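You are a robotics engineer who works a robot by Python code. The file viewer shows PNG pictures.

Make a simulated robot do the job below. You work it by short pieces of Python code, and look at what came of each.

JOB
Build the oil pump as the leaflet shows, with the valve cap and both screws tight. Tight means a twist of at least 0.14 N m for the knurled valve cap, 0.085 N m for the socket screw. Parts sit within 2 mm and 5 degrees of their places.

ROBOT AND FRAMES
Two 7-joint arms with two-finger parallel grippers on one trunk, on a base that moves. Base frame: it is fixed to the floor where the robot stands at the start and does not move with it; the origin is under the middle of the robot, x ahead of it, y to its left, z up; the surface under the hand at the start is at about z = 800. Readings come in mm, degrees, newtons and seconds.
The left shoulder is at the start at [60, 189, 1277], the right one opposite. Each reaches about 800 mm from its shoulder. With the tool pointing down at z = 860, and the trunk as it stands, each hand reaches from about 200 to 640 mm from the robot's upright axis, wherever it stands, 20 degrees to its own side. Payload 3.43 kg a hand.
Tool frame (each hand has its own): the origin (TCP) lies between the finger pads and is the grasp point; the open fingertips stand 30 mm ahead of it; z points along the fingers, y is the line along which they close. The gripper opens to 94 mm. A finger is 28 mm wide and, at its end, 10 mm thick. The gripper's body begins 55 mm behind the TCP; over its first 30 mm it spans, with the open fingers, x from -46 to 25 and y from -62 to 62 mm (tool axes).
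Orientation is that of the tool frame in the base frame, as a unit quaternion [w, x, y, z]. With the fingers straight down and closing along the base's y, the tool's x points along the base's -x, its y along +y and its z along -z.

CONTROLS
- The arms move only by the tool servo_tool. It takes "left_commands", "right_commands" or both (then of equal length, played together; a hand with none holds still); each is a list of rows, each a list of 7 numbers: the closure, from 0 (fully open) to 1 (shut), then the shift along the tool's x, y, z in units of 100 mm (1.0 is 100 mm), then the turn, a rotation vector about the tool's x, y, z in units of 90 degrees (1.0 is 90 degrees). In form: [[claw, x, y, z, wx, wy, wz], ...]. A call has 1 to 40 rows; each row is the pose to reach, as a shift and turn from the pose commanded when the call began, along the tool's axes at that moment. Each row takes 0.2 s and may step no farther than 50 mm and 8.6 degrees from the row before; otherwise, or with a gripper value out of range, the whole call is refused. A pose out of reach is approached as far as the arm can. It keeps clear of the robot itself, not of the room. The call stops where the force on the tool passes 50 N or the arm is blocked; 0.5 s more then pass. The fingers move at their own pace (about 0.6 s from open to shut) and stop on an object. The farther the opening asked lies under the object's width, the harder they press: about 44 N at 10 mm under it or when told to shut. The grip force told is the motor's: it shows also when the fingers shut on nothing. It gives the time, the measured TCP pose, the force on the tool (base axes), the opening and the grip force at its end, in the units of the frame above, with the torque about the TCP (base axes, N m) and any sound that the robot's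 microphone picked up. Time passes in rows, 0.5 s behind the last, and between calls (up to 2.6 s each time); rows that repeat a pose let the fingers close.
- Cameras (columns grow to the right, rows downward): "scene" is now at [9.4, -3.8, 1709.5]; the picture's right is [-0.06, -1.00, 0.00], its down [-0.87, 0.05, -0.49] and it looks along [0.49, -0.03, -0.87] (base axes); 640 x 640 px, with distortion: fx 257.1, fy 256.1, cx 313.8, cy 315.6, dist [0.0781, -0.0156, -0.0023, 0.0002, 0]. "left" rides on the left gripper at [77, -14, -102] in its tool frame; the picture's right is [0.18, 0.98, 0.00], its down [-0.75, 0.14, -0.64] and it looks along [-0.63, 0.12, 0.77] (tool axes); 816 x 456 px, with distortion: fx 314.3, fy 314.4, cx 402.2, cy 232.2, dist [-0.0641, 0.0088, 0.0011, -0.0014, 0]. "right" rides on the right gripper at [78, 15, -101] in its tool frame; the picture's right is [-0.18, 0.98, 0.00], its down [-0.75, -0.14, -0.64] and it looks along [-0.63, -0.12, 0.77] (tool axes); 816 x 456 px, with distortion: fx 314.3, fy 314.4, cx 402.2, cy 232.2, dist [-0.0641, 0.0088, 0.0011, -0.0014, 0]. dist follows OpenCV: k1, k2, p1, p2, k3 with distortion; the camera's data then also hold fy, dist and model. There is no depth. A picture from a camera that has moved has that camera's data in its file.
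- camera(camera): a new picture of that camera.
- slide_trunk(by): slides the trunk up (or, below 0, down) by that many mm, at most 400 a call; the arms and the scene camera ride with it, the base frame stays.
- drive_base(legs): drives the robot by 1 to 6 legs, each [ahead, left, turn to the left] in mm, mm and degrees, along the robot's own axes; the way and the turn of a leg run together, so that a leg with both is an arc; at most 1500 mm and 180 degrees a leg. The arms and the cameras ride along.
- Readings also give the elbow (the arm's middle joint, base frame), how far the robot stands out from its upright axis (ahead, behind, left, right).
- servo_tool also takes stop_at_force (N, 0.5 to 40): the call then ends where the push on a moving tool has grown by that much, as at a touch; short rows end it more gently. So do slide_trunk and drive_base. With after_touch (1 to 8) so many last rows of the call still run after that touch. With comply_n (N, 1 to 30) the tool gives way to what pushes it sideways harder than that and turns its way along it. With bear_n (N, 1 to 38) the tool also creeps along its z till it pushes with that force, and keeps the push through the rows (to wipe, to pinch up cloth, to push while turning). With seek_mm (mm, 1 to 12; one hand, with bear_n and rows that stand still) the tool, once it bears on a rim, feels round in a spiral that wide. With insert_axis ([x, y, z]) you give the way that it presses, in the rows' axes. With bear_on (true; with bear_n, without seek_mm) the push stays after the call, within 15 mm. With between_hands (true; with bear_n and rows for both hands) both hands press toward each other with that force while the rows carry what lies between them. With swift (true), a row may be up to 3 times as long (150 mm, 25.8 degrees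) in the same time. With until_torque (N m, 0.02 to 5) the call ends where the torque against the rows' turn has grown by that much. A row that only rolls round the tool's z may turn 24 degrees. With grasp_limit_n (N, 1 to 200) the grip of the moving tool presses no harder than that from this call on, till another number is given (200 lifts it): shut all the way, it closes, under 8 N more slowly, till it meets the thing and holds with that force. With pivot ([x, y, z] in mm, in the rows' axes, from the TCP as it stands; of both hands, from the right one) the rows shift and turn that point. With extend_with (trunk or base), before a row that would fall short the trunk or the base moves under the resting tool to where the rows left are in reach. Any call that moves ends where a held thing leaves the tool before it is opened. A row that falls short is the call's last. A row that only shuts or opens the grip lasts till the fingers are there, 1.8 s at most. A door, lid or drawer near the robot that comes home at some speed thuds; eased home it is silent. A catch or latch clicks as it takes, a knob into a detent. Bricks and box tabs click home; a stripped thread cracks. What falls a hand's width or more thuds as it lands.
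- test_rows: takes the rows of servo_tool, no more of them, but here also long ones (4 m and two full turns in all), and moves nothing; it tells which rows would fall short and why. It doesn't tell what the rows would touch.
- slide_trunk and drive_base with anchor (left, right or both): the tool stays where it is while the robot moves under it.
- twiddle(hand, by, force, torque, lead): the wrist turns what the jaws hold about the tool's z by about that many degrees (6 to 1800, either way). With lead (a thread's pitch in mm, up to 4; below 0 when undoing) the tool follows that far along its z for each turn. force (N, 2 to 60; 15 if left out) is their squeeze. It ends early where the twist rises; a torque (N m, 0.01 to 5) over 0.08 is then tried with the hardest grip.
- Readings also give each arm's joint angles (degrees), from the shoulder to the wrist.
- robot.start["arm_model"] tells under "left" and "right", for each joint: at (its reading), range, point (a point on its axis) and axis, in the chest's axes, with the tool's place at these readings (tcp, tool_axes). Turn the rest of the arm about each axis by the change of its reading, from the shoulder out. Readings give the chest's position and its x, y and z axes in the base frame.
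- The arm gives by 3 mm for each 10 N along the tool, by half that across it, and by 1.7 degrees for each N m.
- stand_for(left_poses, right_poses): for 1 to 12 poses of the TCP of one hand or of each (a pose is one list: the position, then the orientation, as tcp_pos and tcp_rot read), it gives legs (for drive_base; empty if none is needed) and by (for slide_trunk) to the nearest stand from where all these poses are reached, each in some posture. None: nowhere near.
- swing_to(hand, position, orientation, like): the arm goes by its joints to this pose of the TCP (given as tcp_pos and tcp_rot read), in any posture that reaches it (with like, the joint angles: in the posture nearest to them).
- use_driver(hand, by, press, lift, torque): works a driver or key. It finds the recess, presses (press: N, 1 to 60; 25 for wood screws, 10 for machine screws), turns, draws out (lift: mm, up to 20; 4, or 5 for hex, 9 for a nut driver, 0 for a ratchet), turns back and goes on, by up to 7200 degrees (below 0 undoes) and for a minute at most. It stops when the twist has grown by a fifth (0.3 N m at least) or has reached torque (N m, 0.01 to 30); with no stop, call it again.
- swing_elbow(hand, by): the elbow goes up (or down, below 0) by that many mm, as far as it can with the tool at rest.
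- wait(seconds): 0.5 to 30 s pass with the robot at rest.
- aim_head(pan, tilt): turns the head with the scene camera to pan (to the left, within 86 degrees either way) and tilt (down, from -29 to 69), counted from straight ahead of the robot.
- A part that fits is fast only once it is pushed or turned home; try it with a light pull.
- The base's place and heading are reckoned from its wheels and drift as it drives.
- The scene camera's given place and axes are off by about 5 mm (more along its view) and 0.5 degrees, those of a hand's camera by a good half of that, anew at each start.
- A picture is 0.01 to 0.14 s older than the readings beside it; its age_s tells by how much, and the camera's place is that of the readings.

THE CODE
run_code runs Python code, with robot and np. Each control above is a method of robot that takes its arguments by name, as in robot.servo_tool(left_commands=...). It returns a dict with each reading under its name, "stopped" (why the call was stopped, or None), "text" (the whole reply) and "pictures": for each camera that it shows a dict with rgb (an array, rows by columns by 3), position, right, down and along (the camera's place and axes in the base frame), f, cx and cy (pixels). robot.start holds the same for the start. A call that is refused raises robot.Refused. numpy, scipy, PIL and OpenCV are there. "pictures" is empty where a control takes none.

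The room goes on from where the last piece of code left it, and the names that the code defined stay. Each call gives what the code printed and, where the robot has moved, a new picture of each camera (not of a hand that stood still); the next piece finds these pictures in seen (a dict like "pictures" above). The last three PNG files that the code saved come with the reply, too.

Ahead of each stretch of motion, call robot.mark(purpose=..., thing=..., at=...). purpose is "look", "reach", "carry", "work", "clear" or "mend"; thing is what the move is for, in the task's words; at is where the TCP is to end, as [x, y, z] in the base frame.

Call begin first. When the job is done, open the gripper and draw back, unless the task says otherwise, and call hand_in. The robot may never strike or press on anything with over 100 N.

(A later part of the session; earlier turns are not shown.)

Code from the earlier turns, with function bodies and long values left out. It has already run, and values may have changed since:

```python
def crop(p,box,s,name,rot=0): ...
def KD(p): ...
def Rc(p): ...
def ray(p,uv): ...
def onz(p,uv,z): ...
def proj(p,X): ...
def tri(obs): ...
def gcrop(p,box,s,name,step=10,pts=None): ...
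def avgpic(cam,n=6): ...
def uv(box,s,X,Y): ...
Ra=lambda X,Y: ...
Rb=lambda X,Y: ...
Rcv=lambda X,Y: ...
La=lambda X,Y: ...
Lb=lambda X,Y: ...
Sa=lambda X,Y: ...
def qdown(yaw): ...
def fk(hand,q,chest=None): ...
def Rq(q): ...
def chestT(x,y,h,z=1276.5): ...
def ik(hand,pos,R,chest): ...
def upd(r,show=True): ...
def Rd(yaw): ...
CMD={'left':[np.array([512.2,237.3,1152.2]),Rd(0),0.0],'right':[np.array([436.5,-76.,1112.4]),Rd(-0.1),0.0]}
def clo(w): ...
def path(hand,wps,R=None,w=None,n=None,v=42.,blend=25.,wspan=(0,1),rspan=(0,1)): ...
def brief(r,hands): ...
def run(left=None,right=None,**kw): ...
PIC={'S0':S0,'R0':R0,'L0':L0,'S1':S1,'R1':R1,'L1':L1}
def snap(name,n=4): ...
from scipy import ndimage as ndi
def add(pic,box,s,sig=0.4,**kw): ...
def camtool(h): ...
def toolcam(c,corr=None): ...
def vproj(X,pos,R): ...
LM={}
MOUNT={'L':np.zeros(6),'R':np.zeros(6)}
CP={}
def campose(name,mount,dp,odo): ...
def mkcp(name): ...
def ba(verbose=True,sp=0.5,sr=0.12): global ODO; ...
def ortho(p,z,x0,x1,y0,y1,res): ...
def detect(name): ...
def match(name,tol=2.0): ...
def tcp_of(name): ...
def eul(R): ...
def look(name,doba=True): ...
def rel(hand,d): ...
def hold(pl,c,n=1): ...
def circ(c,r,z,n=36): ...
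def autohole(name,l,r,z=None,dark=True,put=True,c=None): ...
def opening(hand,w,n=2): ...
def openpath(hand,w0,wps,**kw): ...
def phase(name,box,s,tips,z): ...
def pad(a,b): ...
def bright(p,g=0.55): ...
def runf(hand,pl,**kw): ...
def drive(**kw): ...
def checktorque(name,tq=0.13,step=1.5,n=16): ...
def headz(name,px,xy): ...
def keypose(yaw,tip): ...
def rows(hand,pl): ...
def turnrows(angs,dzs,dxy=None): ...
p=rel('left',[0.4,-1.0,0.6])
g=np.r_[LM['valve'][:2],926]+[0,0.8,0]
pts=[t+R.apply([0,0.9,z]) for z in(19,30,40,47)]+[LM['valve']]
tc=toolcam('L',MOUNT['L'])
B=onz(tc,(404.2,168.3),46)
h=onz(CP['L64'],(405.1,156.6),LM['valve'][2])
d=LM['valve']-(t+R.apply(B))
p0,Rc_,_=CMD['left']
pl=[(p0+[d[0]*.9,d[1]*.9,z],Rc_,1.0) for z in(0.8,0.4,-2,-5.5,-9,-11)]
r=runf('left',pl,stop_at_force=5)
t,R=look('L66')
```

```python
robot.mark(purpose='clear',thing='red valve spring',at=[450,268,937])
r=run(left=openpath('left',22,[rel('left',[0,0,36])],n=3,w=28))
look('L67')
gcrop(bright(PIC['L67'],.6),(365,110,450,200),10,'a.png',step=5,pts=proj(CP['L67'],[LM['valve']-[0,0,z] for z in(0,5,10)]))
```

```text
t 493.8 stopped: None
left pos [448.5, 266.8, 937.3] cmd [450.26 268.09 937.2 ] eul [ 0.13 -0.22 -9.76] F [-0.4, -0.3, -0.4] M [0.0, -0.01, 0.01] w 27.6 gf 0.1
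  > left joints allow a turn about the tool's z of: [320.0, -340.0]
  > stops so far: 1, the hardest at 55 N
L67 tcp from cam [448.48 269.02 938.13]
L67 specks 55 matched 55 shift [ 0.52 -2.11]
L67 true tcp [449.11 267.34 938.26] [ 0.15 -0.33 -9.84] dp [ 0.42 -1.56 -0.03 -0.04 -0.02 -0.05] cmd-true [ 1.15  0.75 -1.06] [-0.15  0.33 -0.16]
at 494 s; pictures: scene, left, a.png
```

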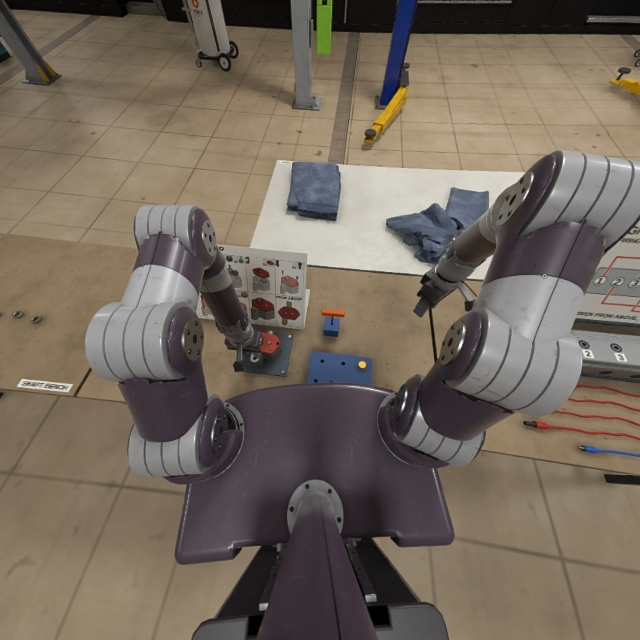

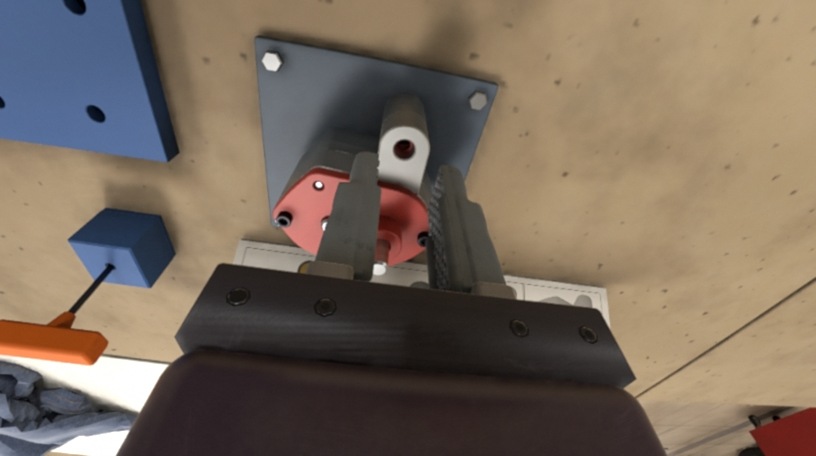

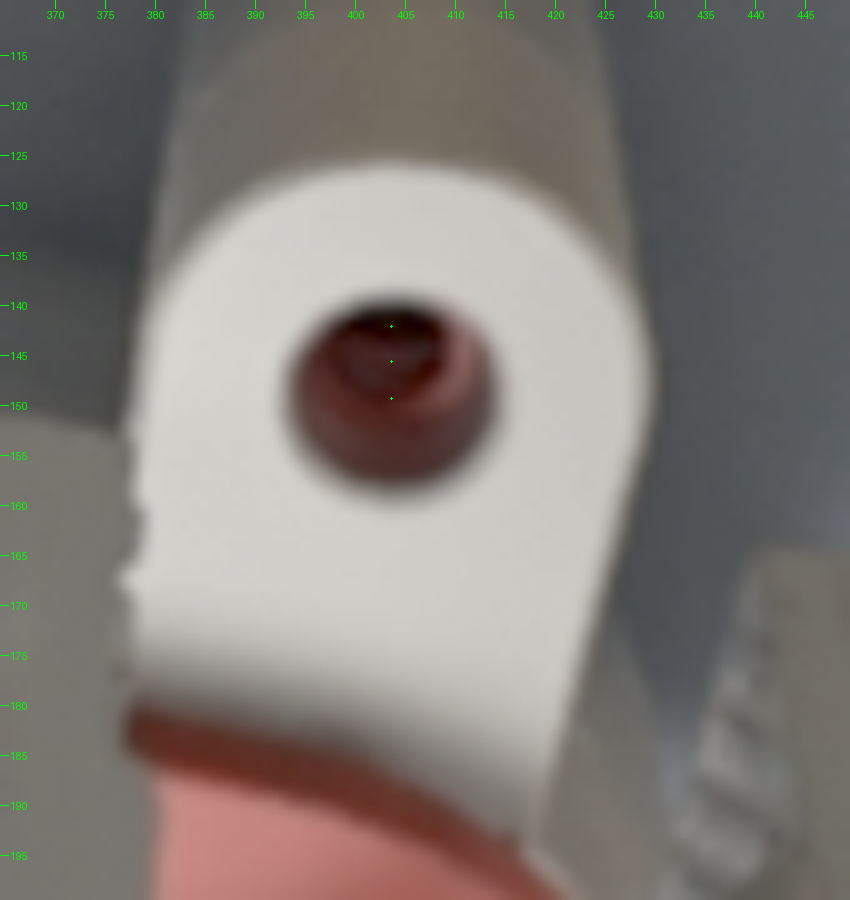

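```python
g=np.r_[LM['cap'][:2],864]+[-1.0,2.4,0]
robot.mark(purpose='reach',thing='knurled valve cap',at=[420,-100,855])
pl=path('left',[[g[0],g[1],920],g],R=Rd(75),w=42,blend=30)
print(len(pl),robot.test_rows(left_commands=rows('left',pl))['text'])
r=run(left=pl)
t,R=look('L68')
gcrop(bright(PIC['L68'],.8),(345,125,465,235),8,'a.png',step=5,pts=proj(CP['L68'],np.vstack([circ(LM['cap'],12.2,829),circ(LM['cap'],13,817)])))
c=autohole('L68','cap',12.2,z=829,put=False);print(LM['cap'])
```

```text
16 every row is in reach
t 497.9 stopped: None
left pos [421.3, -97.7, 863.3] cmd [418.66 -97.7  864.  ] eul [-0.07 -0.09 75.05] F [-0.6, -0.2, -0.2] M [-0.02, 0.03, -0.02] w 42.6 gf 0.0
  > left joints allow a turn about the tool's z of: [300.0, -40.0]
  > stops so far: 1, the hardest at 55 N
L68 tcp from cam [420.4  -99.07 864.61]
L68 specks 27 matched 27 shift [0.97 0.43]
L68 true tcp [421.43 -98.85 864.38] [-0.    0.04 74.99] dp [ 1.12  0.41 -0.07 -0.    0.01  0.03] cmd-true [-2.77  1.16 -0.38] [ 0.   -0.04  0.01]
L68 cap centre [419.59 -99.85 829.  ] r 12.91
[ 419.59 -100.12  827.91]
at 498 s; pictures: scene, left, a.png
```

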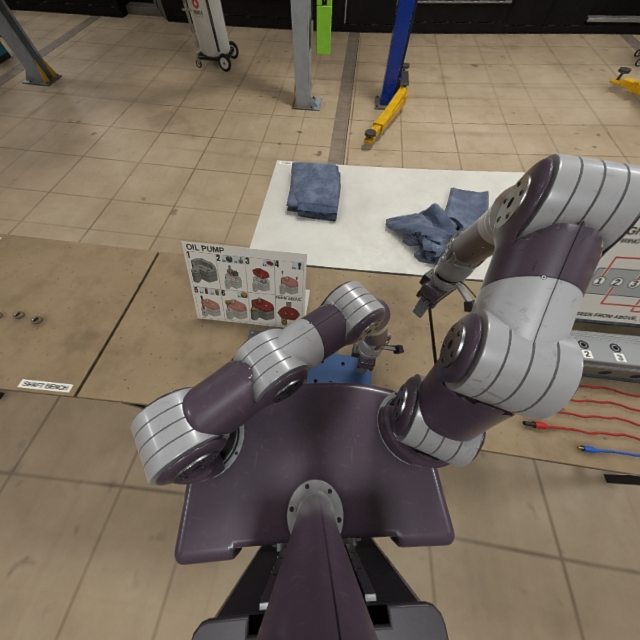

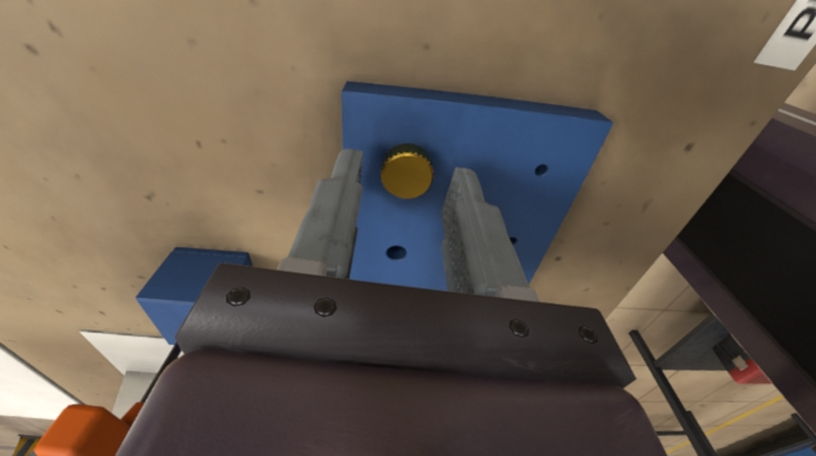

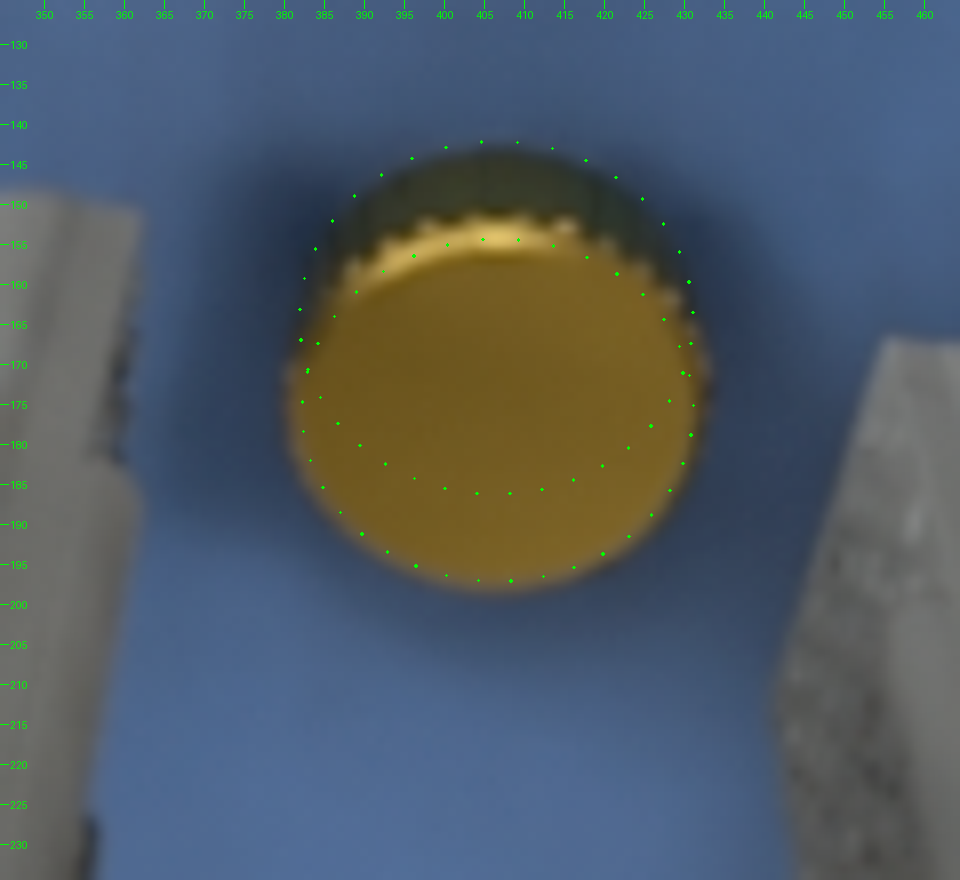

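```python
d=np.array([419.6,-99.7,855.3])-R.apply([0,0.9,0])-t;print(d)
pl=path('left',[rel('left',d)],w=38,n=2);pl=hold(hold(pl,clo(38),1),1.0,1)
r=run(left=pl,grasp_limit_n=30)
t69,R69=look('L69')
assert 23<r['left_grip_width']<28
robot.mark(purpose='carry',thing='knurled valve cap',at=[450,268,911])
p0=CMD['left'][0];Rn=Rd(155);g=np.r_[LM['valve'][:2],924]-Rn.apply([0,0.9,0])+[-0.8,0.3,0]
pl=path('left',[[p0[0],p0[1],920],[g[0]-5,g[1]-20,958],[g[0],g[1],950],g],R=Rn,blend=30,rspan=(0.05,0.95))
print(len(pl),robot.test_rows(left_commands=rows('left',pl))['text'])
r=run(left=pl)
t,R=look('L70');look('R70')
pts=[t+R.apply([0,0.9,z]) for z in(26.3,38.3,46.3)]+[LM['valve']]
gcrop(bright(PIC['L69'],.8),(345,125,465,235),8,'a.png',step=5,pts=proj(CP['L69'],circ([419.6,-99.6],12.2,829.3)))
gcrop(bright(PIC['L70'],.8),(345,125,465,235),8,'b.png',step=5,pts=proj(CP['L70'],np.vstack([pts,circ(pts[0],12.2,pts[0][2])])))
gcrop(PIC['R70'],(740,190,810,250),14,'c.png',step=5,pts=proj(CP['R70'],np.vstack([pts,circ(pts[0],12.2,pts[0][2],18),circ(pts[1],13,pts[1][2],18)])))
```

```text
[-0.96 -1.08 -9.08]
t 499.4 stopped: None
left pos [420.7, -102.7, 854.9] cmd [417.7  -98.78 854.92] eul [-0.14 -0.18 75.21] F [0.1, 0.4, 1.3] M [0.02, 0.0, -0.02] w 24.8 gf 25.8
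  > left_mean force: [0.19, 0.19, -0.22]
  > right_mean force: [-0.14, -0.01, 0.11]
  > left joints allow a turn about the tool's z of: [300.0, -40.0]
  > stops so far: 1, the hardest at 55 N
L69 tcp from cam [ 420.15 -100.33  854.61]
L69 specks 29 matched 25 shift [1.15 0.07]
L69 true tcp [ 420.65 -100.58  854.95] [-0.06 -0.19 75.11] dp [ 0.5  -0.29  0.31  0.06 -0.06 -0.12] cmd-true [-2.95  1.8  -0.03] [ 0.06  0.19 -0.11]
17 every row is in reach
t 503.1 stopped: None
left pos [449.3, 267.6, 924.7] cmd [449.67 268.81 924.  ] eul [ -0.09  -0.14 155.29] F [-0.3, -0.4, 0.2] M [-0.04, -0.02, 0.01] w 24.8 gf 26.3
  > left joints allow a turn about the tool's z of: [330.0, -10.0]
  > stops so far: 1, the hardest at 55 N
L70 tcp from cam [449.94 268.61 924.96]
L70 specks 49 matched 49 shift [ 0.11 -0.58]
L70 true tcp [449.97 268.37 924.63] [ -0.08  -0.08 155.24] dp [-0.07 -0.26 -0.26 -0.04  0.01 -0.06] cmd-true [-0.31  0.44 -0.63] [ 0.08  0.08 -0.24]
R70 tcp from cam [ 498.92 -249.9  1089.94]
R70 specks 68 matched 68 shift [0.   0.02]
R70 true tcp [ 499.9  -250.66 1090.41] [ 0.16  0.17 33.31] dp [ 0.58 -0.44  0.27  0.03  0.1  -0.03] cmd-true [ 0.1   0.66 -0.41] [-0.16 -0.17 -0.31]
at 503 s; pictures: scene, left, a.png, b.png, c.png
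```

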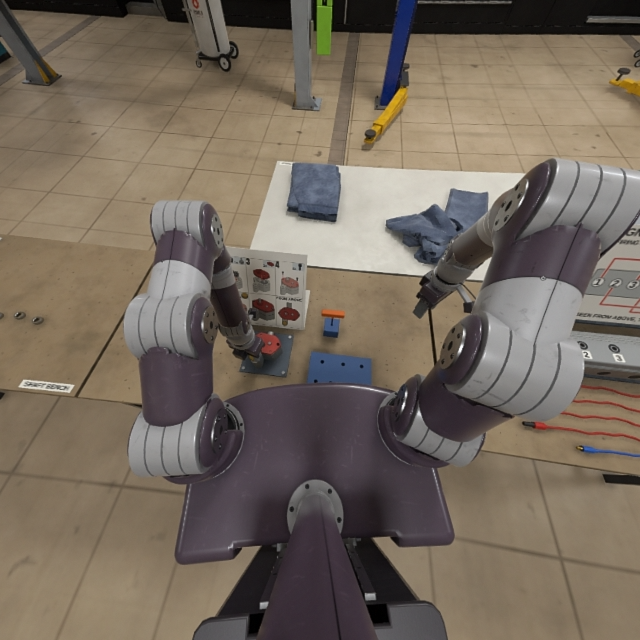

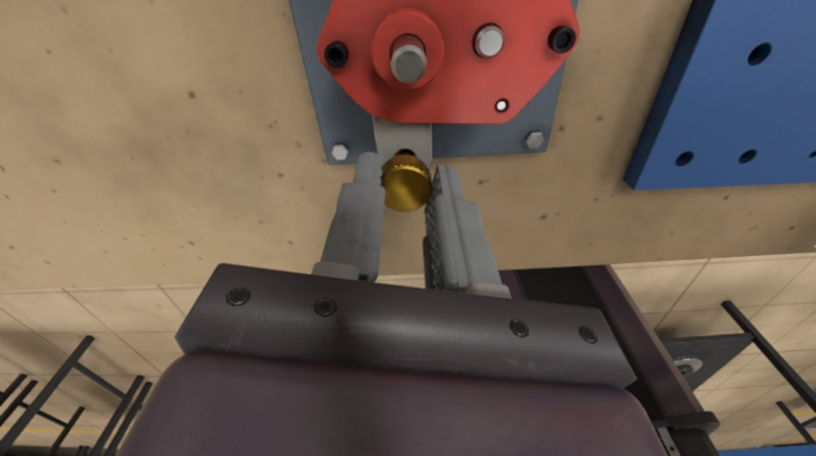

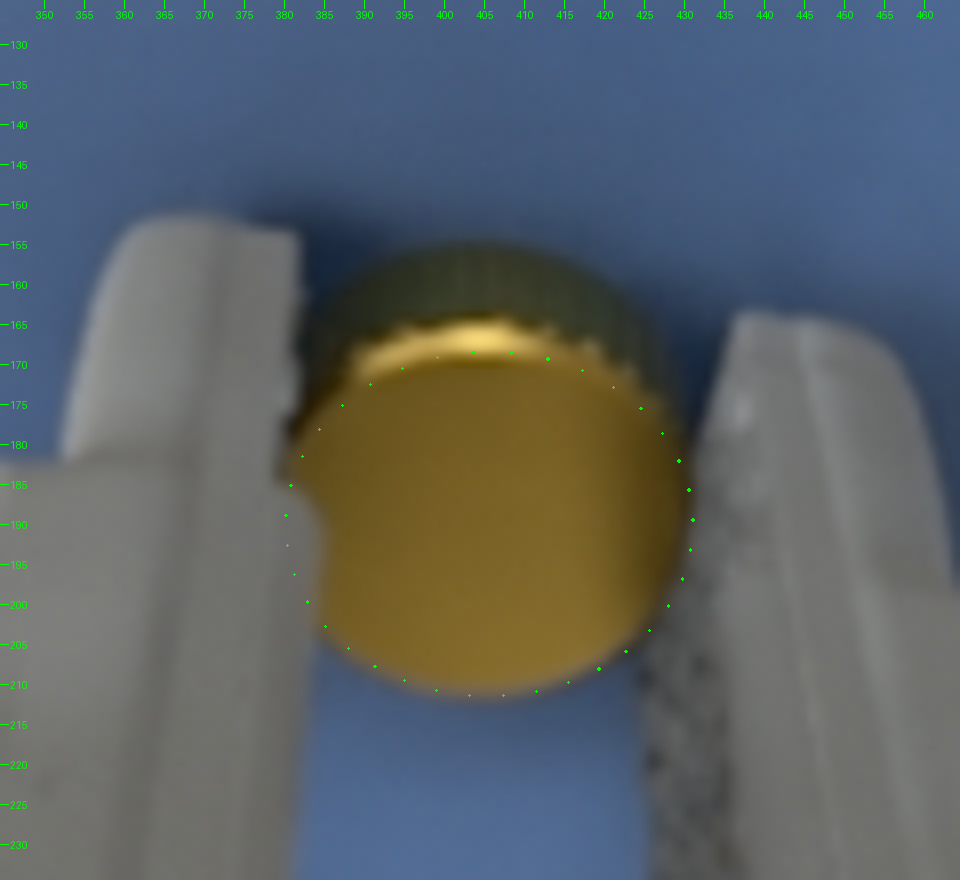

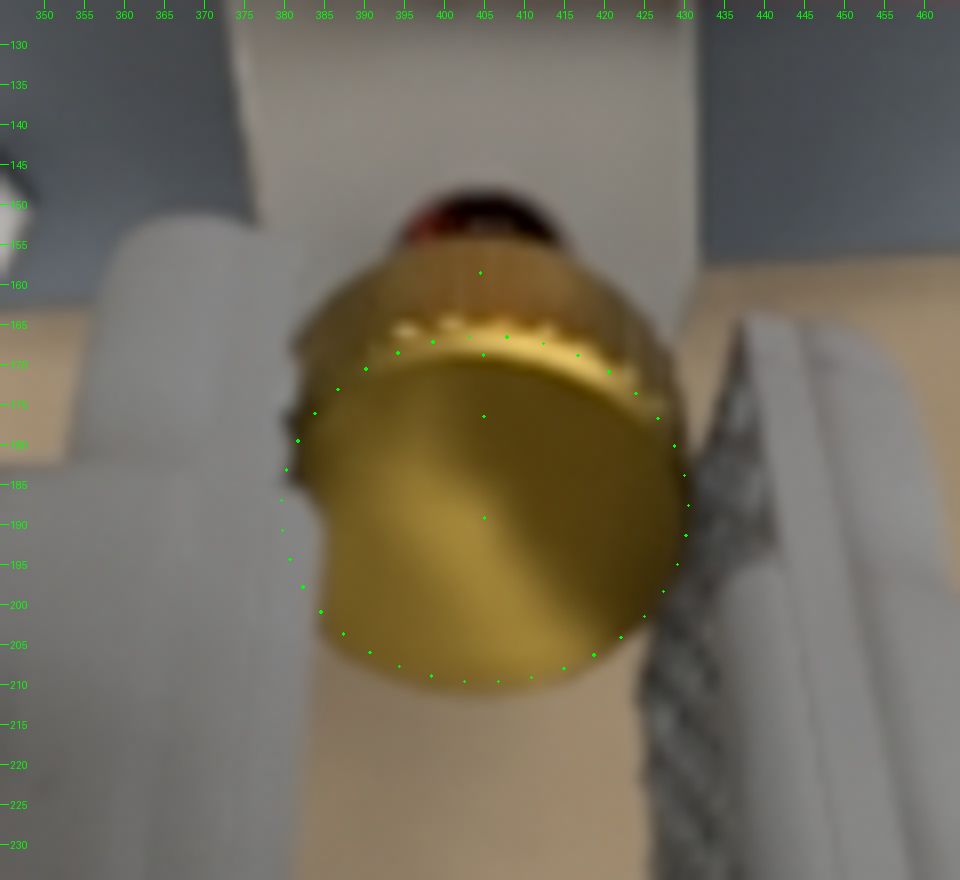

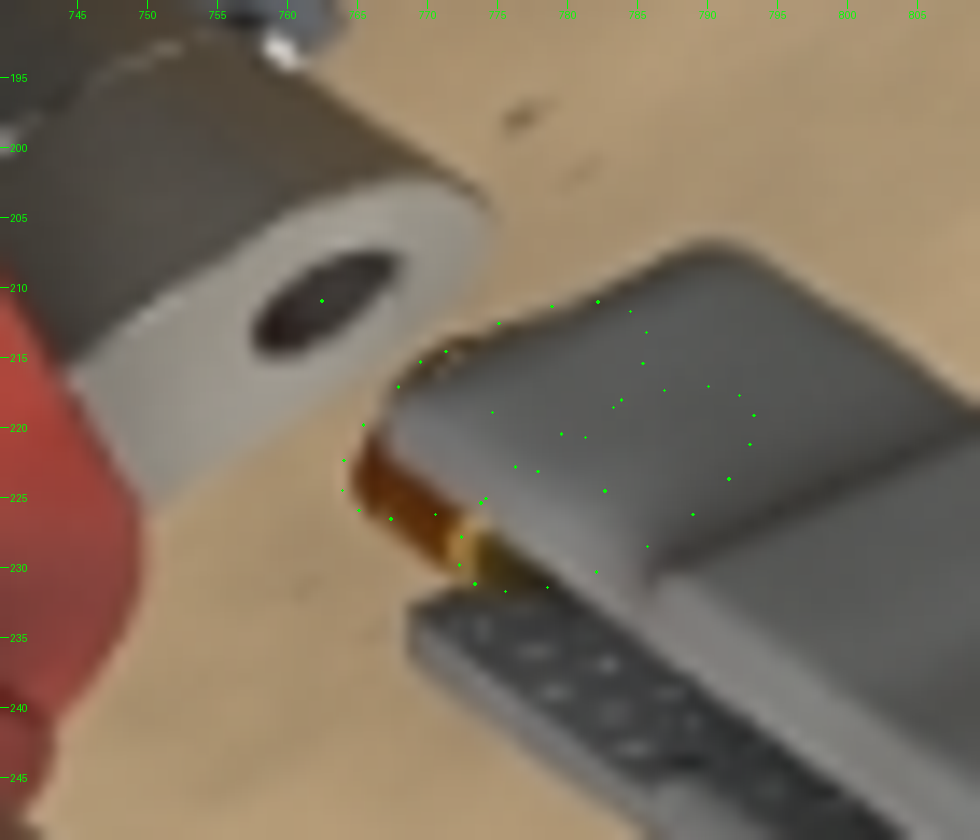

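```python
tc=toolcam('L',MOUNT['L']);CT_=onz(tc,(405.2,190.2),25.7);TIP=CT_+[0,0,19.5];V=LM['valve'].copy()
d=V-(t+R.apply(TIP));print(CT_,d)
r=run(left=path('left',[rel('left',[d[0],d[1],d[2]+2.0])],n=2))
t,R=look('L71');d=V-(t+R.apply(TIP));print(d)
p0,Rc_,_=CMD['left']
r=runf('left',[(p0+[d[0]*.8,d[1]*.8,z],Rc_,1.0) for z in(-0.5,-2,-4,-6,-8,-10)],stop_at_force=6)
t,R=look('L72');look('R72');print(t+R.apply(TIP),t+R.apply(CT_))
c=t+R.apply(CT_)
gcrop(bright(PIC['L72'],.8),(345,125,465,235),8,'b.png',step=5,pts=proj(CP['L72'],circ(V,12.2,c[2])))
gcrop(PIC['R72'],(740,190,810,250),14,'c.png',step=5,pts=proj(CP['R72'],circ(V,12.2,c[2],18)))
```

```text
[-0.15  0.98 25.7 ] [  0.7    0.07 -11.77]
t 503.9 stopped: None
left pos [450.8, 267.2, 915.3] cmd [450.37 268.88 914.23] eul [  0.02  -0.11 155.29] F [0.5, 0.2, -0.5] M [0.01, 0.01, -0.01] w 24.8 gf 26.2
  > left joints allow a turn about the tool's z of: [320.0, -10.0]
  > stops so far: 1, the hardest at 55 N
L71 tcp from cam [452.2  269.21 914.66]
L71 specks 47 matched 46 shift [-1.47 -0.1 ]
L71 true tcp [451.35 268.78 915.16] [ -0.05  -0.12 155.23] dp [-0.91 -0.63  0.51  0.01  0.07 -0.06] cmd-true [-0.98  0.1  -0.93] [ 0.05  0.12 -0.23]
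[-0.65 -0.33 -2.3 ]
t 505.3 stopped: stopped in row 4 (left hand): the force on the tool changed by as much as was asked; the commanded pose now lies on the row's line, as far along as the tool got
left pos [450.4, 265.8, 911.2] cmd [450.14 268.06 911.96] eul [  0.02  -0.11 155.18] F [-0.4, -3.3, -0.9] M [-0.03, -0.01, -0.03] w 24.4 gf 25.3
  > left joints allow a turn about the tool's z of: [320.0, -10.0]
  > stops so far: 1, the hardest at 55 N
  > stopped in row 4 (left hand): the force on the tool changed by as much as was asked; the commanded pose now lies on the row's line, as far along as the tool got
L72 tcp from cam [450.14 268.06 911.96]
L72 specks 49 matched 48 shift [ 0.34 -0.4 ]
L72 true tcp [450.64 268.16 911.91] [ -0.    -0.04 155.22] dp [ 0.38  0.18  0.06 -0.05 -0.01  0.08] cmd-true [-0.79  0.45 -0.66] [ 0.    0.04 -0.22]
R72 tcp from cam [ 499.12 -250.3  1089.84]
R72 specks 66 matched 65 shift [0.03 0.1 ]
R72 true tcp [ 500.01 -250.98 1090.37] [ 0.17  0.16 33.31] dp [ 0.49 -0.37  0.33  0.03  0.09 -0.03] cmd-true [-0.01  0.98 -0.37] [-0.17 -0.16 -0.31]
[450.07 267.35 866.71] [450.08 267.35 886.21]
at 505 s; pictures: scene, left, b.png, c.png
```

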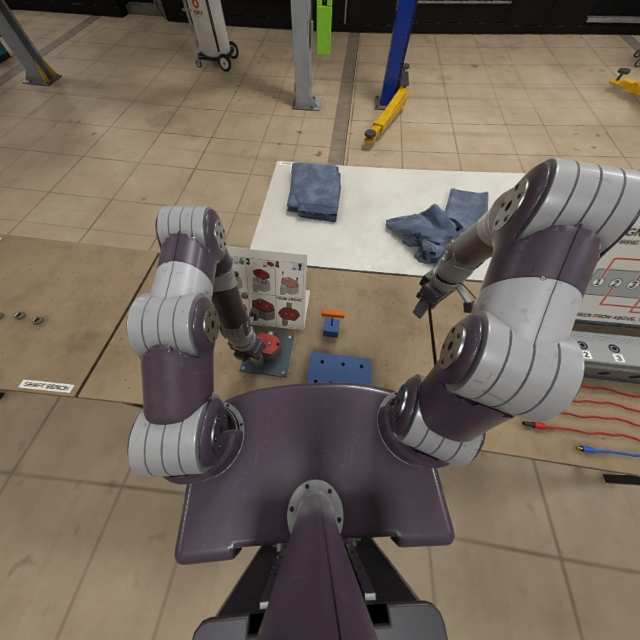

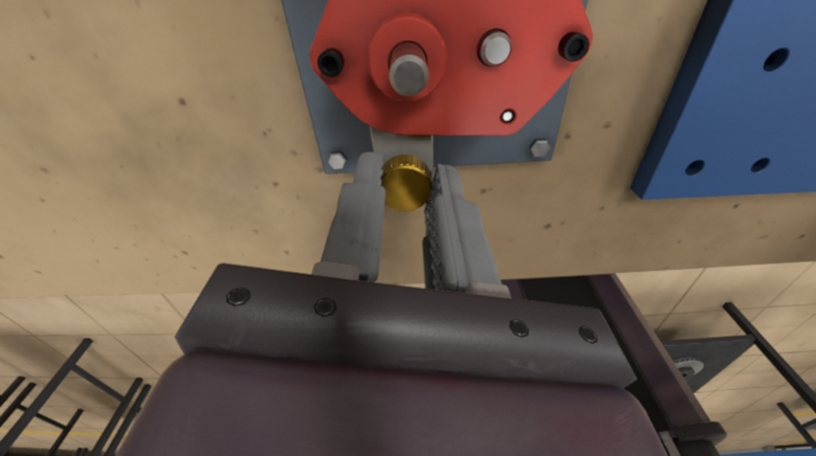

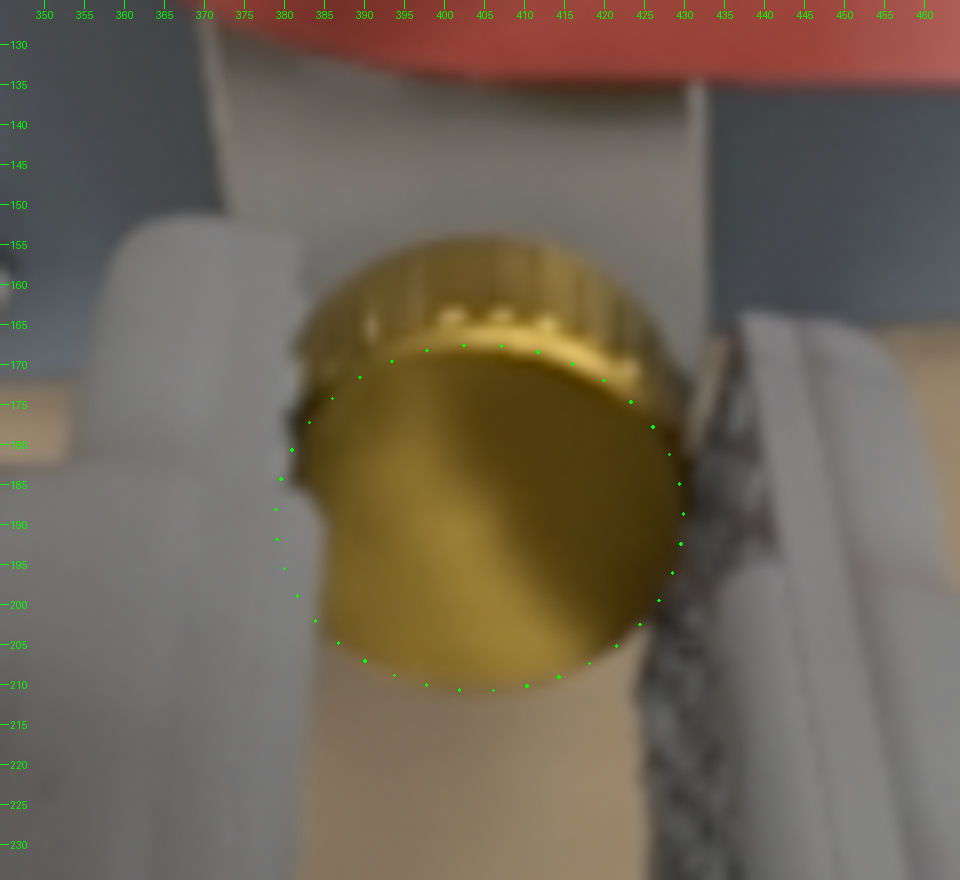

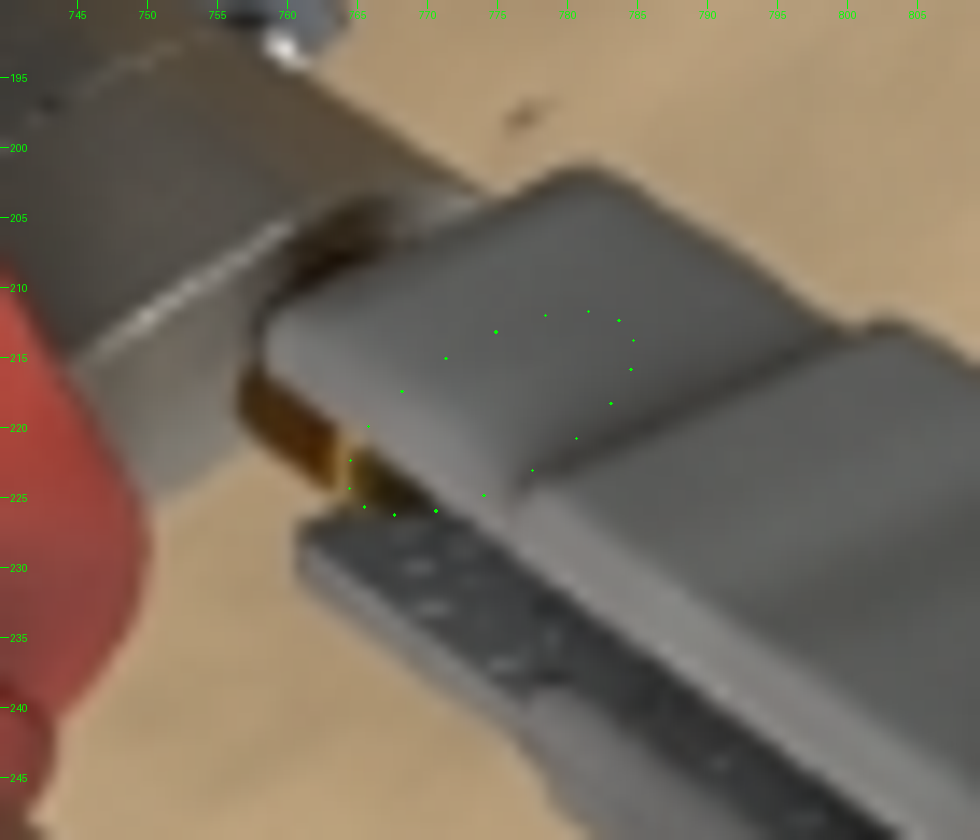

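```python
robot.mark(purpose='work',thing='knurled valve cap',at=[450,268,909])
n=22;s=np.linspace(0,1,n+1)[1:];s=0.6*s+0.4*s*s*(3-2*s)
angs=[0]+list(-312*s);dz=[-1.7]+list(-1.9-1.0*s)
r=run(left=turnrows(angs,dz,[np.array([0,-0.3])]*(n+1)),swift=True,until_torque=0.15)
t,R=look('L73');look('R73');c=t+R.apply(CT_);print(c)
gcrop(bright(PIC['L73'],.8),(345,125,465,235),8,'b.png',step=5,pts=proj(CP['L73'],circ(V,12.2,c[2])))
gcrop(PIC['R73'],(740,190,810,250),14,'c.png',step=5,pts=proj(CP['R73'],circ(V,12.2,c[2],18)))
```

```text
t 510.3 stopped: None
left pos [451.0, 266.8, 908.7] cmd [449.06 268.46 908.36] eul [   0.      0.58 -156.68] F [1.7, 0.8, 1.2] M [0.04, 0.0, 0.0] w 24.1 gf 24.6
  > left joints allow a turn about the tool's z of: [10.0, -320.0]
  > stops so far: 1, the hardest at 55 N
L73 tcp from cam [450.49 267.87 909.62]
L73 specks 44 matched 40 shift [0.22 0.81]
L73 true tcp [450.66 268.57 910.01] [  -0.03    0.49 -156.7 ] dp [0.37 0.69 0.26 0.03 0.02 0.02] cmd-true [-1.61 -0.11 -1.65] [ 0.03 -0.49 -0.3 ]
R73 tcp from cam [ 499.22 -249.9  1089.94]
R73 specks 66 matched 66 shift [0.06 0.17]
R73 true tcp [ 500.12 -250.63 1090.43] [ 0.15  0.17 33.31] dp [ 0.5  -0.39  0.3   0.03  0.09 -0.03] cmd-true [-0.12  0.63 -0.43] [-0.15 -0.17 -0.31]
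[451.1  267.7  884.31]
at 510 s; pictures: scene, left, b.png, c.png
```

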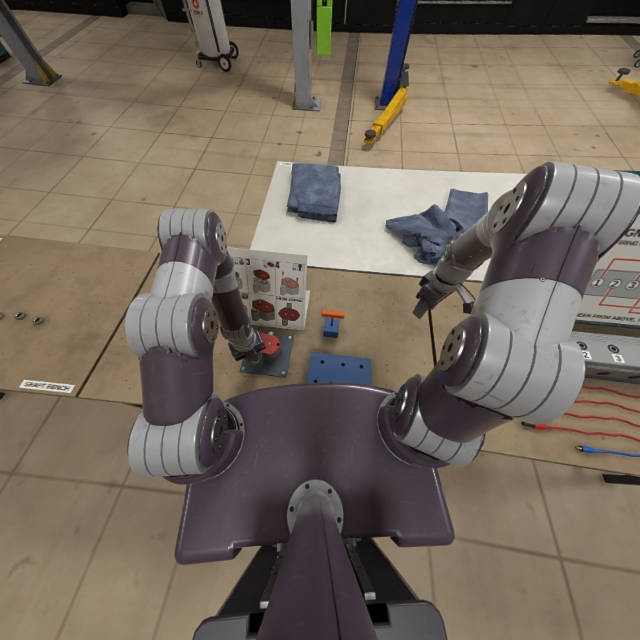

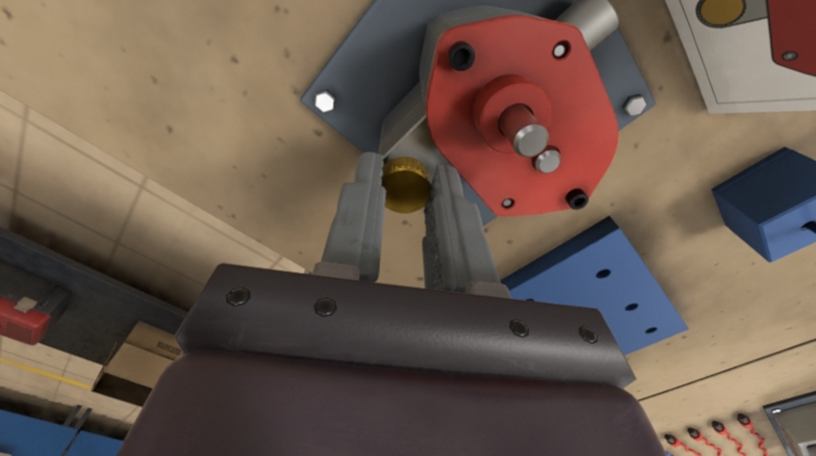

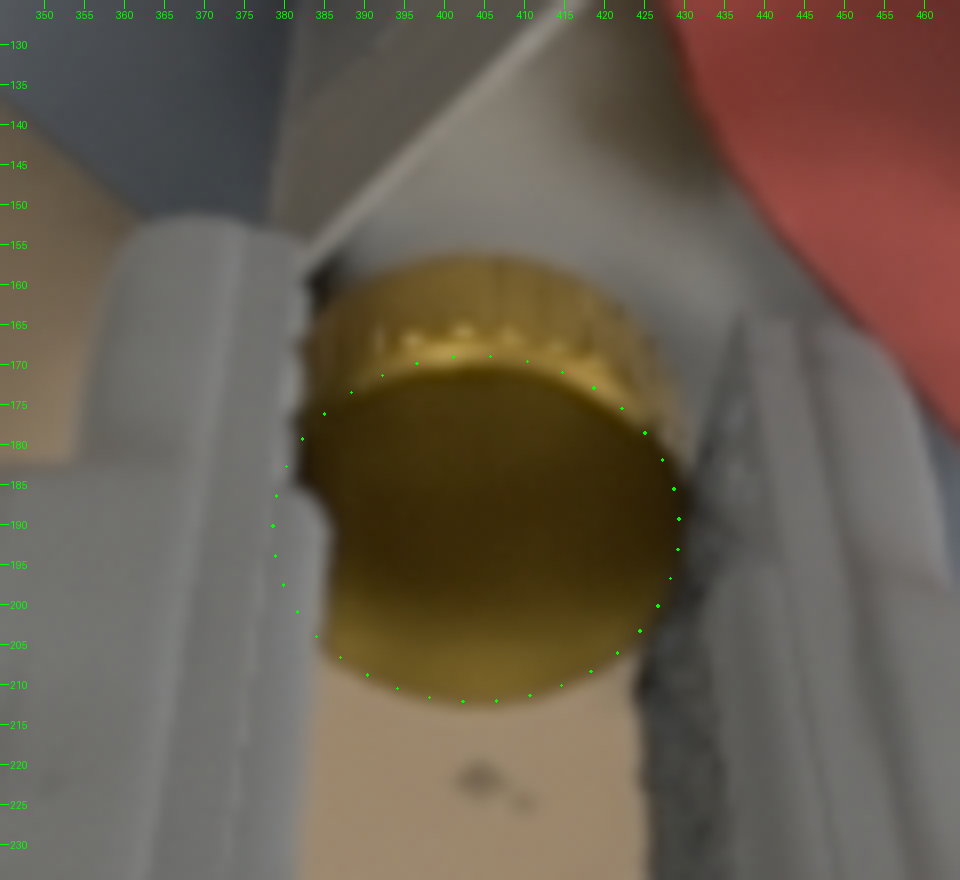

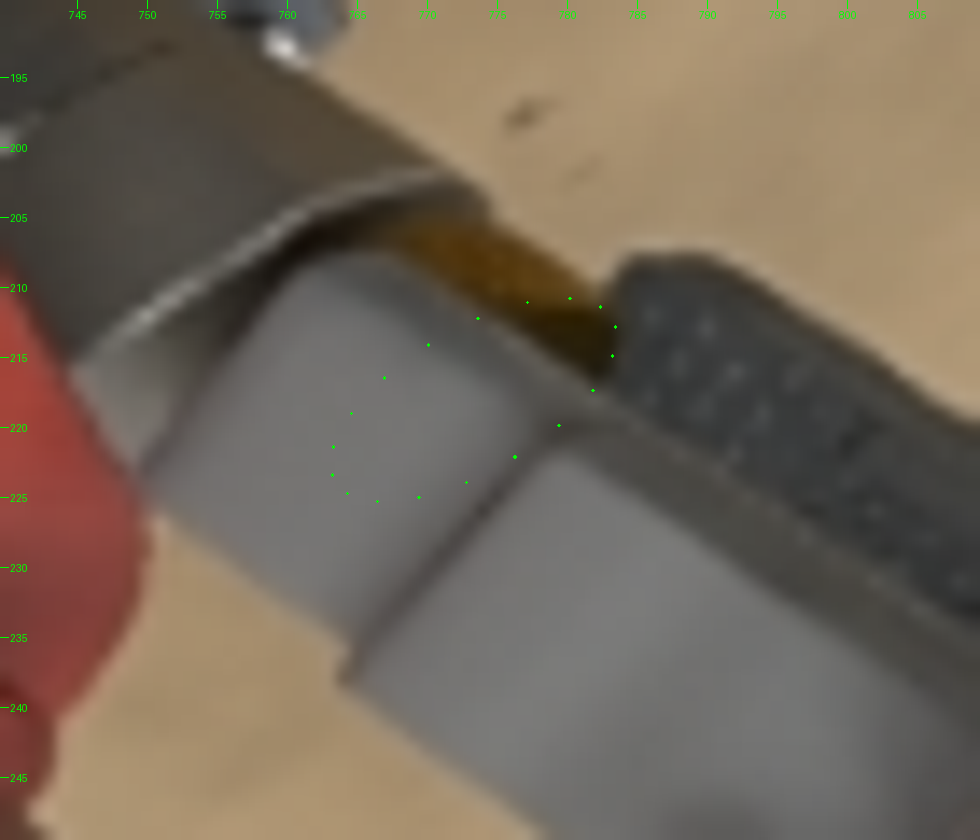

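```python
def windback(ang,dz=0.,dxy=(0,0),w=33):
    n=int(np.ceil(ang/19));s=np.linspace(0,1,n+1)[1:];s=0.6*s+0.4*s*s*(3-2*s)
    pl=turnrows([0]+list(ang*s),[0]+list(dz*np.minimum(1,s*4)),[np.zeros(2)]+[np.array(dxy)*k for k in s])
    return run(left=[(p,R,clo(w)) for p,R,c in pl],swift=True)
r=windback(312,0.4)
t,R=look('L74');look('R74')
def capview(n):
    t,R=tcp_of('L'+n)
    gcrop(bright(PIC['L'+n],.8),(345,125,465,235),8,'b.png',step=5,pts=proj(CP['L'+n],[V+[0,0,z] for z in(12,14,16,18)]))
    gcrop(bright(PIC['R'+n],.8),(740,190,810,250),14,'c.png',step=5,pts=proj(CP['R'+n],circ(V,12.2,879.6,18)))
capview('74')
def capz(name,zs=np.arange(878,887,0.1)):
    p=CP[name];g=p['rgb'].astype(float);yb=(g[...,0]-g[...,2])/(g[...,0]+g[...,2]+10)
    u=proj(p,V+[0,0,14])[0];col=yb[:,int(round(u))-2:int(round(u))+3].mean(1);gr=np.gradient(ndi.gaussian_filter1d(col,0.8))
    def pk(a,b,s):
        i=a+np.argmax(s*gr[a:b]);y0,y1,y2=s*gr[i-1:i+2];return i+0.5*(y0-y2)/(y0-2*y1+y2)
    v0,v1=pk(142,165,1),pk(198,220,-1);best=[]
    for z in zs:
        a=proj(p,circ(V,12.9,z-11.3,72))[:,1].min();b=proj(p,circ(V,12.4,z,72))[:,1].max();best.append(abs((a+b)/2-(v0+v1)/2))
    print(name,'edges',round(v0,1),round(v1,1),'cap top z',zs[np.argmin(best)].round(1));return zs[np.argmin(best)]
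for n in('L72','L73','L74'): capz(n)
```

```text
t 514.3 stopped: None
left pos [449.5, 267.1, 908.5] cmd [449.85 268.32 908.76] eul [ -0.11  -0.02 155.4 ] F [0.9, 0.4, 0.0] M [0.02, -0.03, 0.0] w 33.2 gf 0.0
  > left joints allow a turn about the tool's z of: [330.0, -10.0]
  > stops so far: 1, the hardest at 55 N
L74 tcp from cam [450.9  267.92 909.01]
L74 specks 50 matched 49 shift [-0.48  0.23]
L74 true tcp [450.46 267.87 909.3 ] [ -0.14   0.07 155.22] dp [-0.68 -0.27  0.42 -0.01  0.01 -0.17] cmd-true [-0.61  0.44 -0.54] [ 0.14 -0.07 -0.22]
R74 tcp from cam [ 499.22 -249.9  1089.94]
R74 specks 68 matched 67 shift [-0.04  0.1 ]
R74 true tcp [ 500.06 -250.6  1090.44] [ 0.15  0.17 33.31] dp [ 0.43 -0.35  0.3   0.03  0.09 -0.03] cmd-true [-0.06  0.6  -0.44] [-0.15 -0.17 -0.31]
L72 edges 154.5 210.6 cap top z 885.7
L73 edges 156.6 212.5 cap top z 884.3
L74 edges 155.4 211.9 cap top z 884.3
at 514 s; pictures: scene, left, b.png, c.png
```

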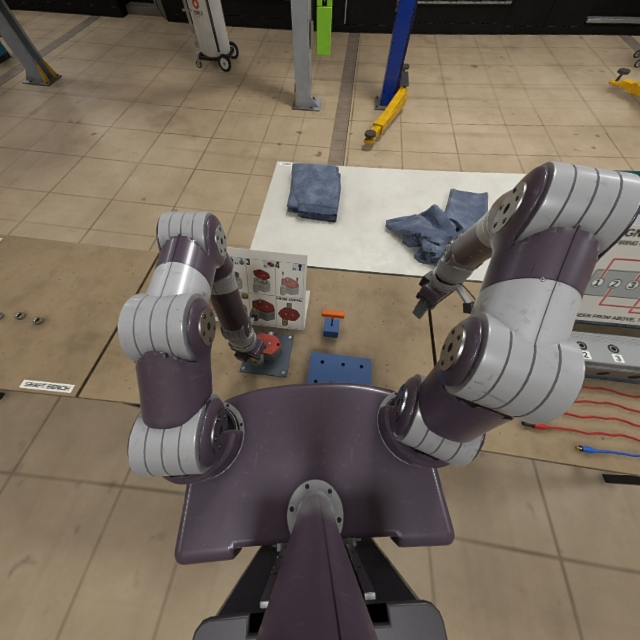

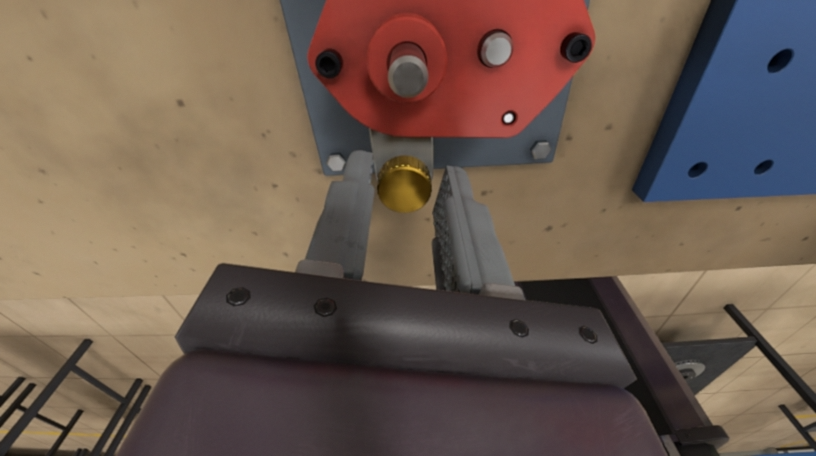

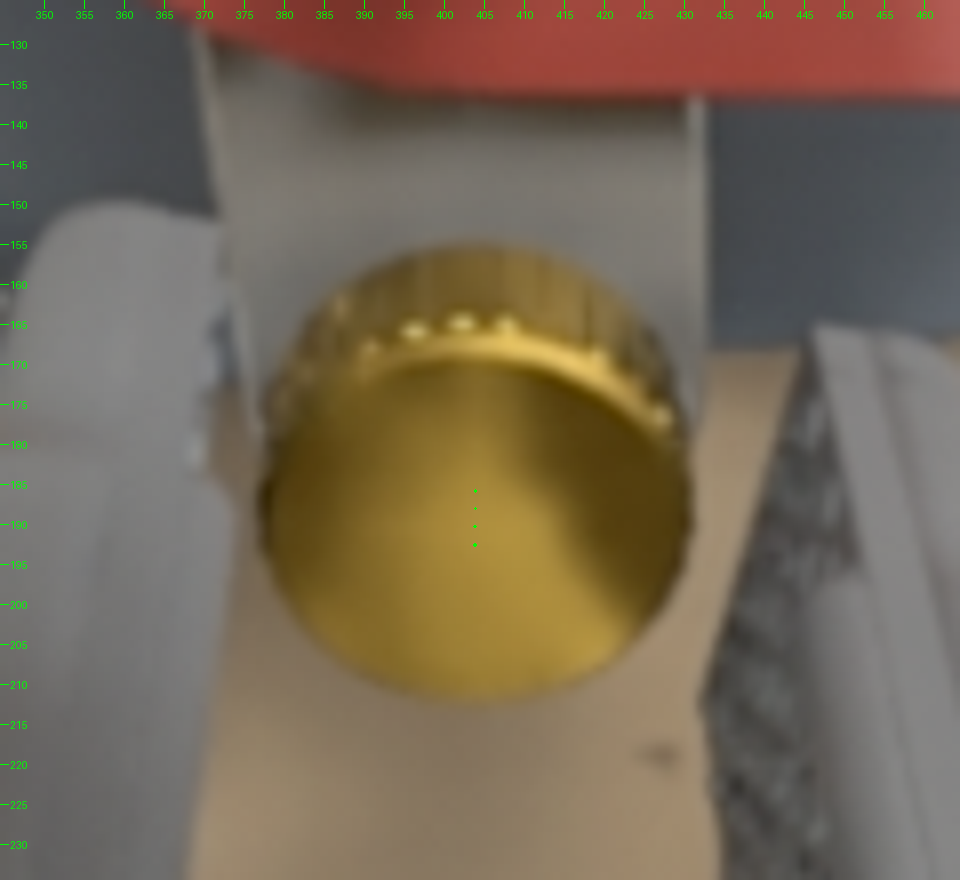

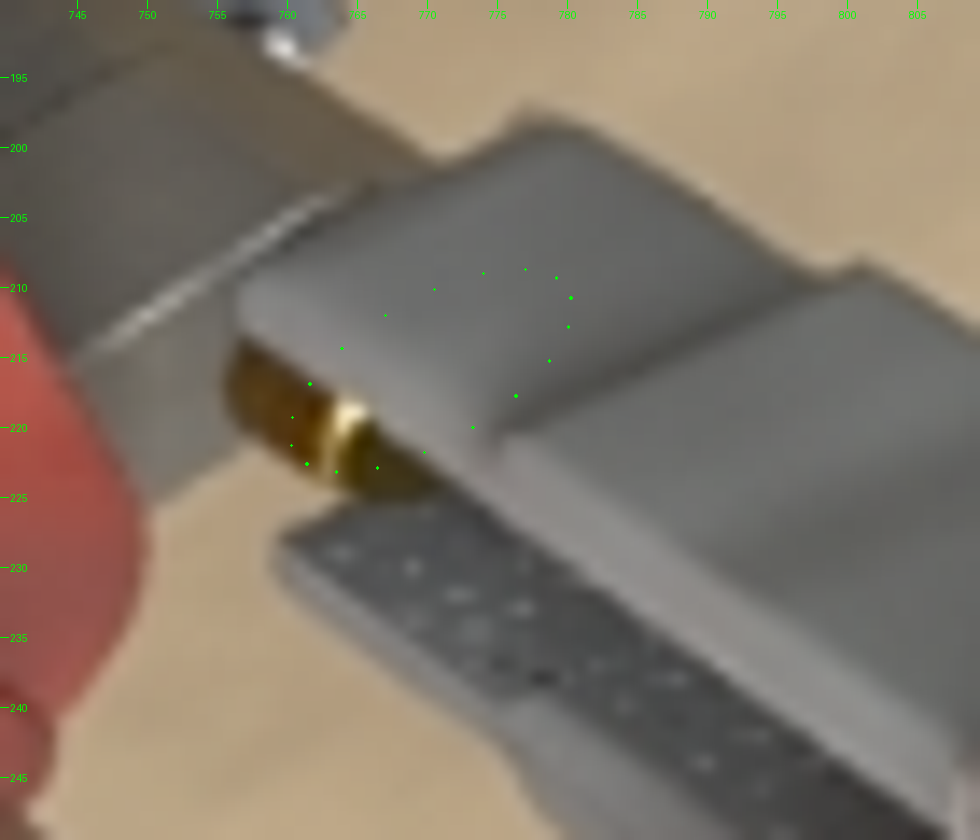

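```python
def stroke(ang=312,lead=1.4,n=20,tq=0.22,lim=30,dxy=(0,0)):
    p0,Rc_,_=CMD['left'];s=np.linspace(0,1,n+1)[1:];s=0.6*s+0.4*s*s*(3-2*s)
    pl=[(p0,Rc_,1.0)]+turnrows(list(-ang*s),list(-lead*s),[np.array(dxy)*k for k in s])
    return run(left=pl,swift=True,until_torque=tq,grasp_limit_n=lim)
r=run(left=[(rel('left',[0.1,0.4,1.4]),CMD['left'][1],clo(30))])
r=stroke()
look('L75');capz('L75')
if not r['stopped']:
    r=windback(312,1.4)
    look('L76');look('R76');capz('L76');capview('76')
```

```text
t 514.9 stopped: None
left pos [449.9, 267.3, 909.2] cmd [449.95 268.72 910.16] eul [ -0.11  -0.02 155.4 ] F [0.9, 0.0, 0.9] M [0.0, 0.01, -0.02] w 30.1 gf 0.0
  > left joints allow a turn about the tool's z of: [330.0, -10.0]
  > stops so far: 1, the hardest at 55 N
t 519.8 stopped: None
left pos [448.4, 267.8, 908.2] cmd [449.16 268.86 908.76] eul [   0.02    0.11 -156.82] F [1.5, -2.7, -1.0] M [-0.04, 0.0, 0.01] w 24.6 gf 28.2
  > left joints allow a turn about the tool's z of: [10.0, -320.0]
  > stops so far: 1, the hardest at 55 N
L75 tcp from cam [449.73 269.16 909.36]
L75 specks 46 matched 42 shift [-0.35 -0.23]
L75 true tcp [449.61 268.22 909.51] [   0.09    0.07 -156.93] dp [ 0.   -0.93  0.08  0.06  0.02 -0.07] cmd-true [-0.45  0.63 -0.76] [-0.09 -0.07 -0.07]
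L75 edges 152.9 209.0 cap top z 882.6
t 524.9 stopped: None
left pos [448.8, 266.5, 909.8] cmd [449.95 268.72 910.16] eul [ -0.02   0.11 155.51] F [-0.2, -0.8, 0.1] M [0.01, 0.01, 0.0] w 32.5 gf 0.2
  > left joints allow a turn about the tool's z of: [330.0, -10.0]
  > stops so far: 1, the hardest at 55 N
L76 tcp from cam [450.22 268.03 910.64]
L76 specks 47 matched 47 shift [ 0.31 -0.17]
L76 true tcp [450.43 268.31 910.63] [ -0.03   0.14 155.42] dp [ 0.12  0.18  0.04 -0.05 -0.03 -0.03] cmd-true [-0.48  0.41 -0.48] [ 0.03 -0.14 -0.42]
R76 tcp from cam [ 499.12 -250.   1089.94]
R76 specks 64 matched 64 shift [0.02 0.18]
R76 true tcp [ 499.99 -250.64 1090.38] [ 0.15  0.16 33.31] dp [ 0.45 -0.31  0.23  0.03  0.08 -0.03] cmd-true [ 0.01  0.64 -0.38] [-0.15 -0.16 -0.31]
L76 edges 152.9 209.2 cap top z 883.2
at 525 s; pictures: scene, b.png, c.png
```

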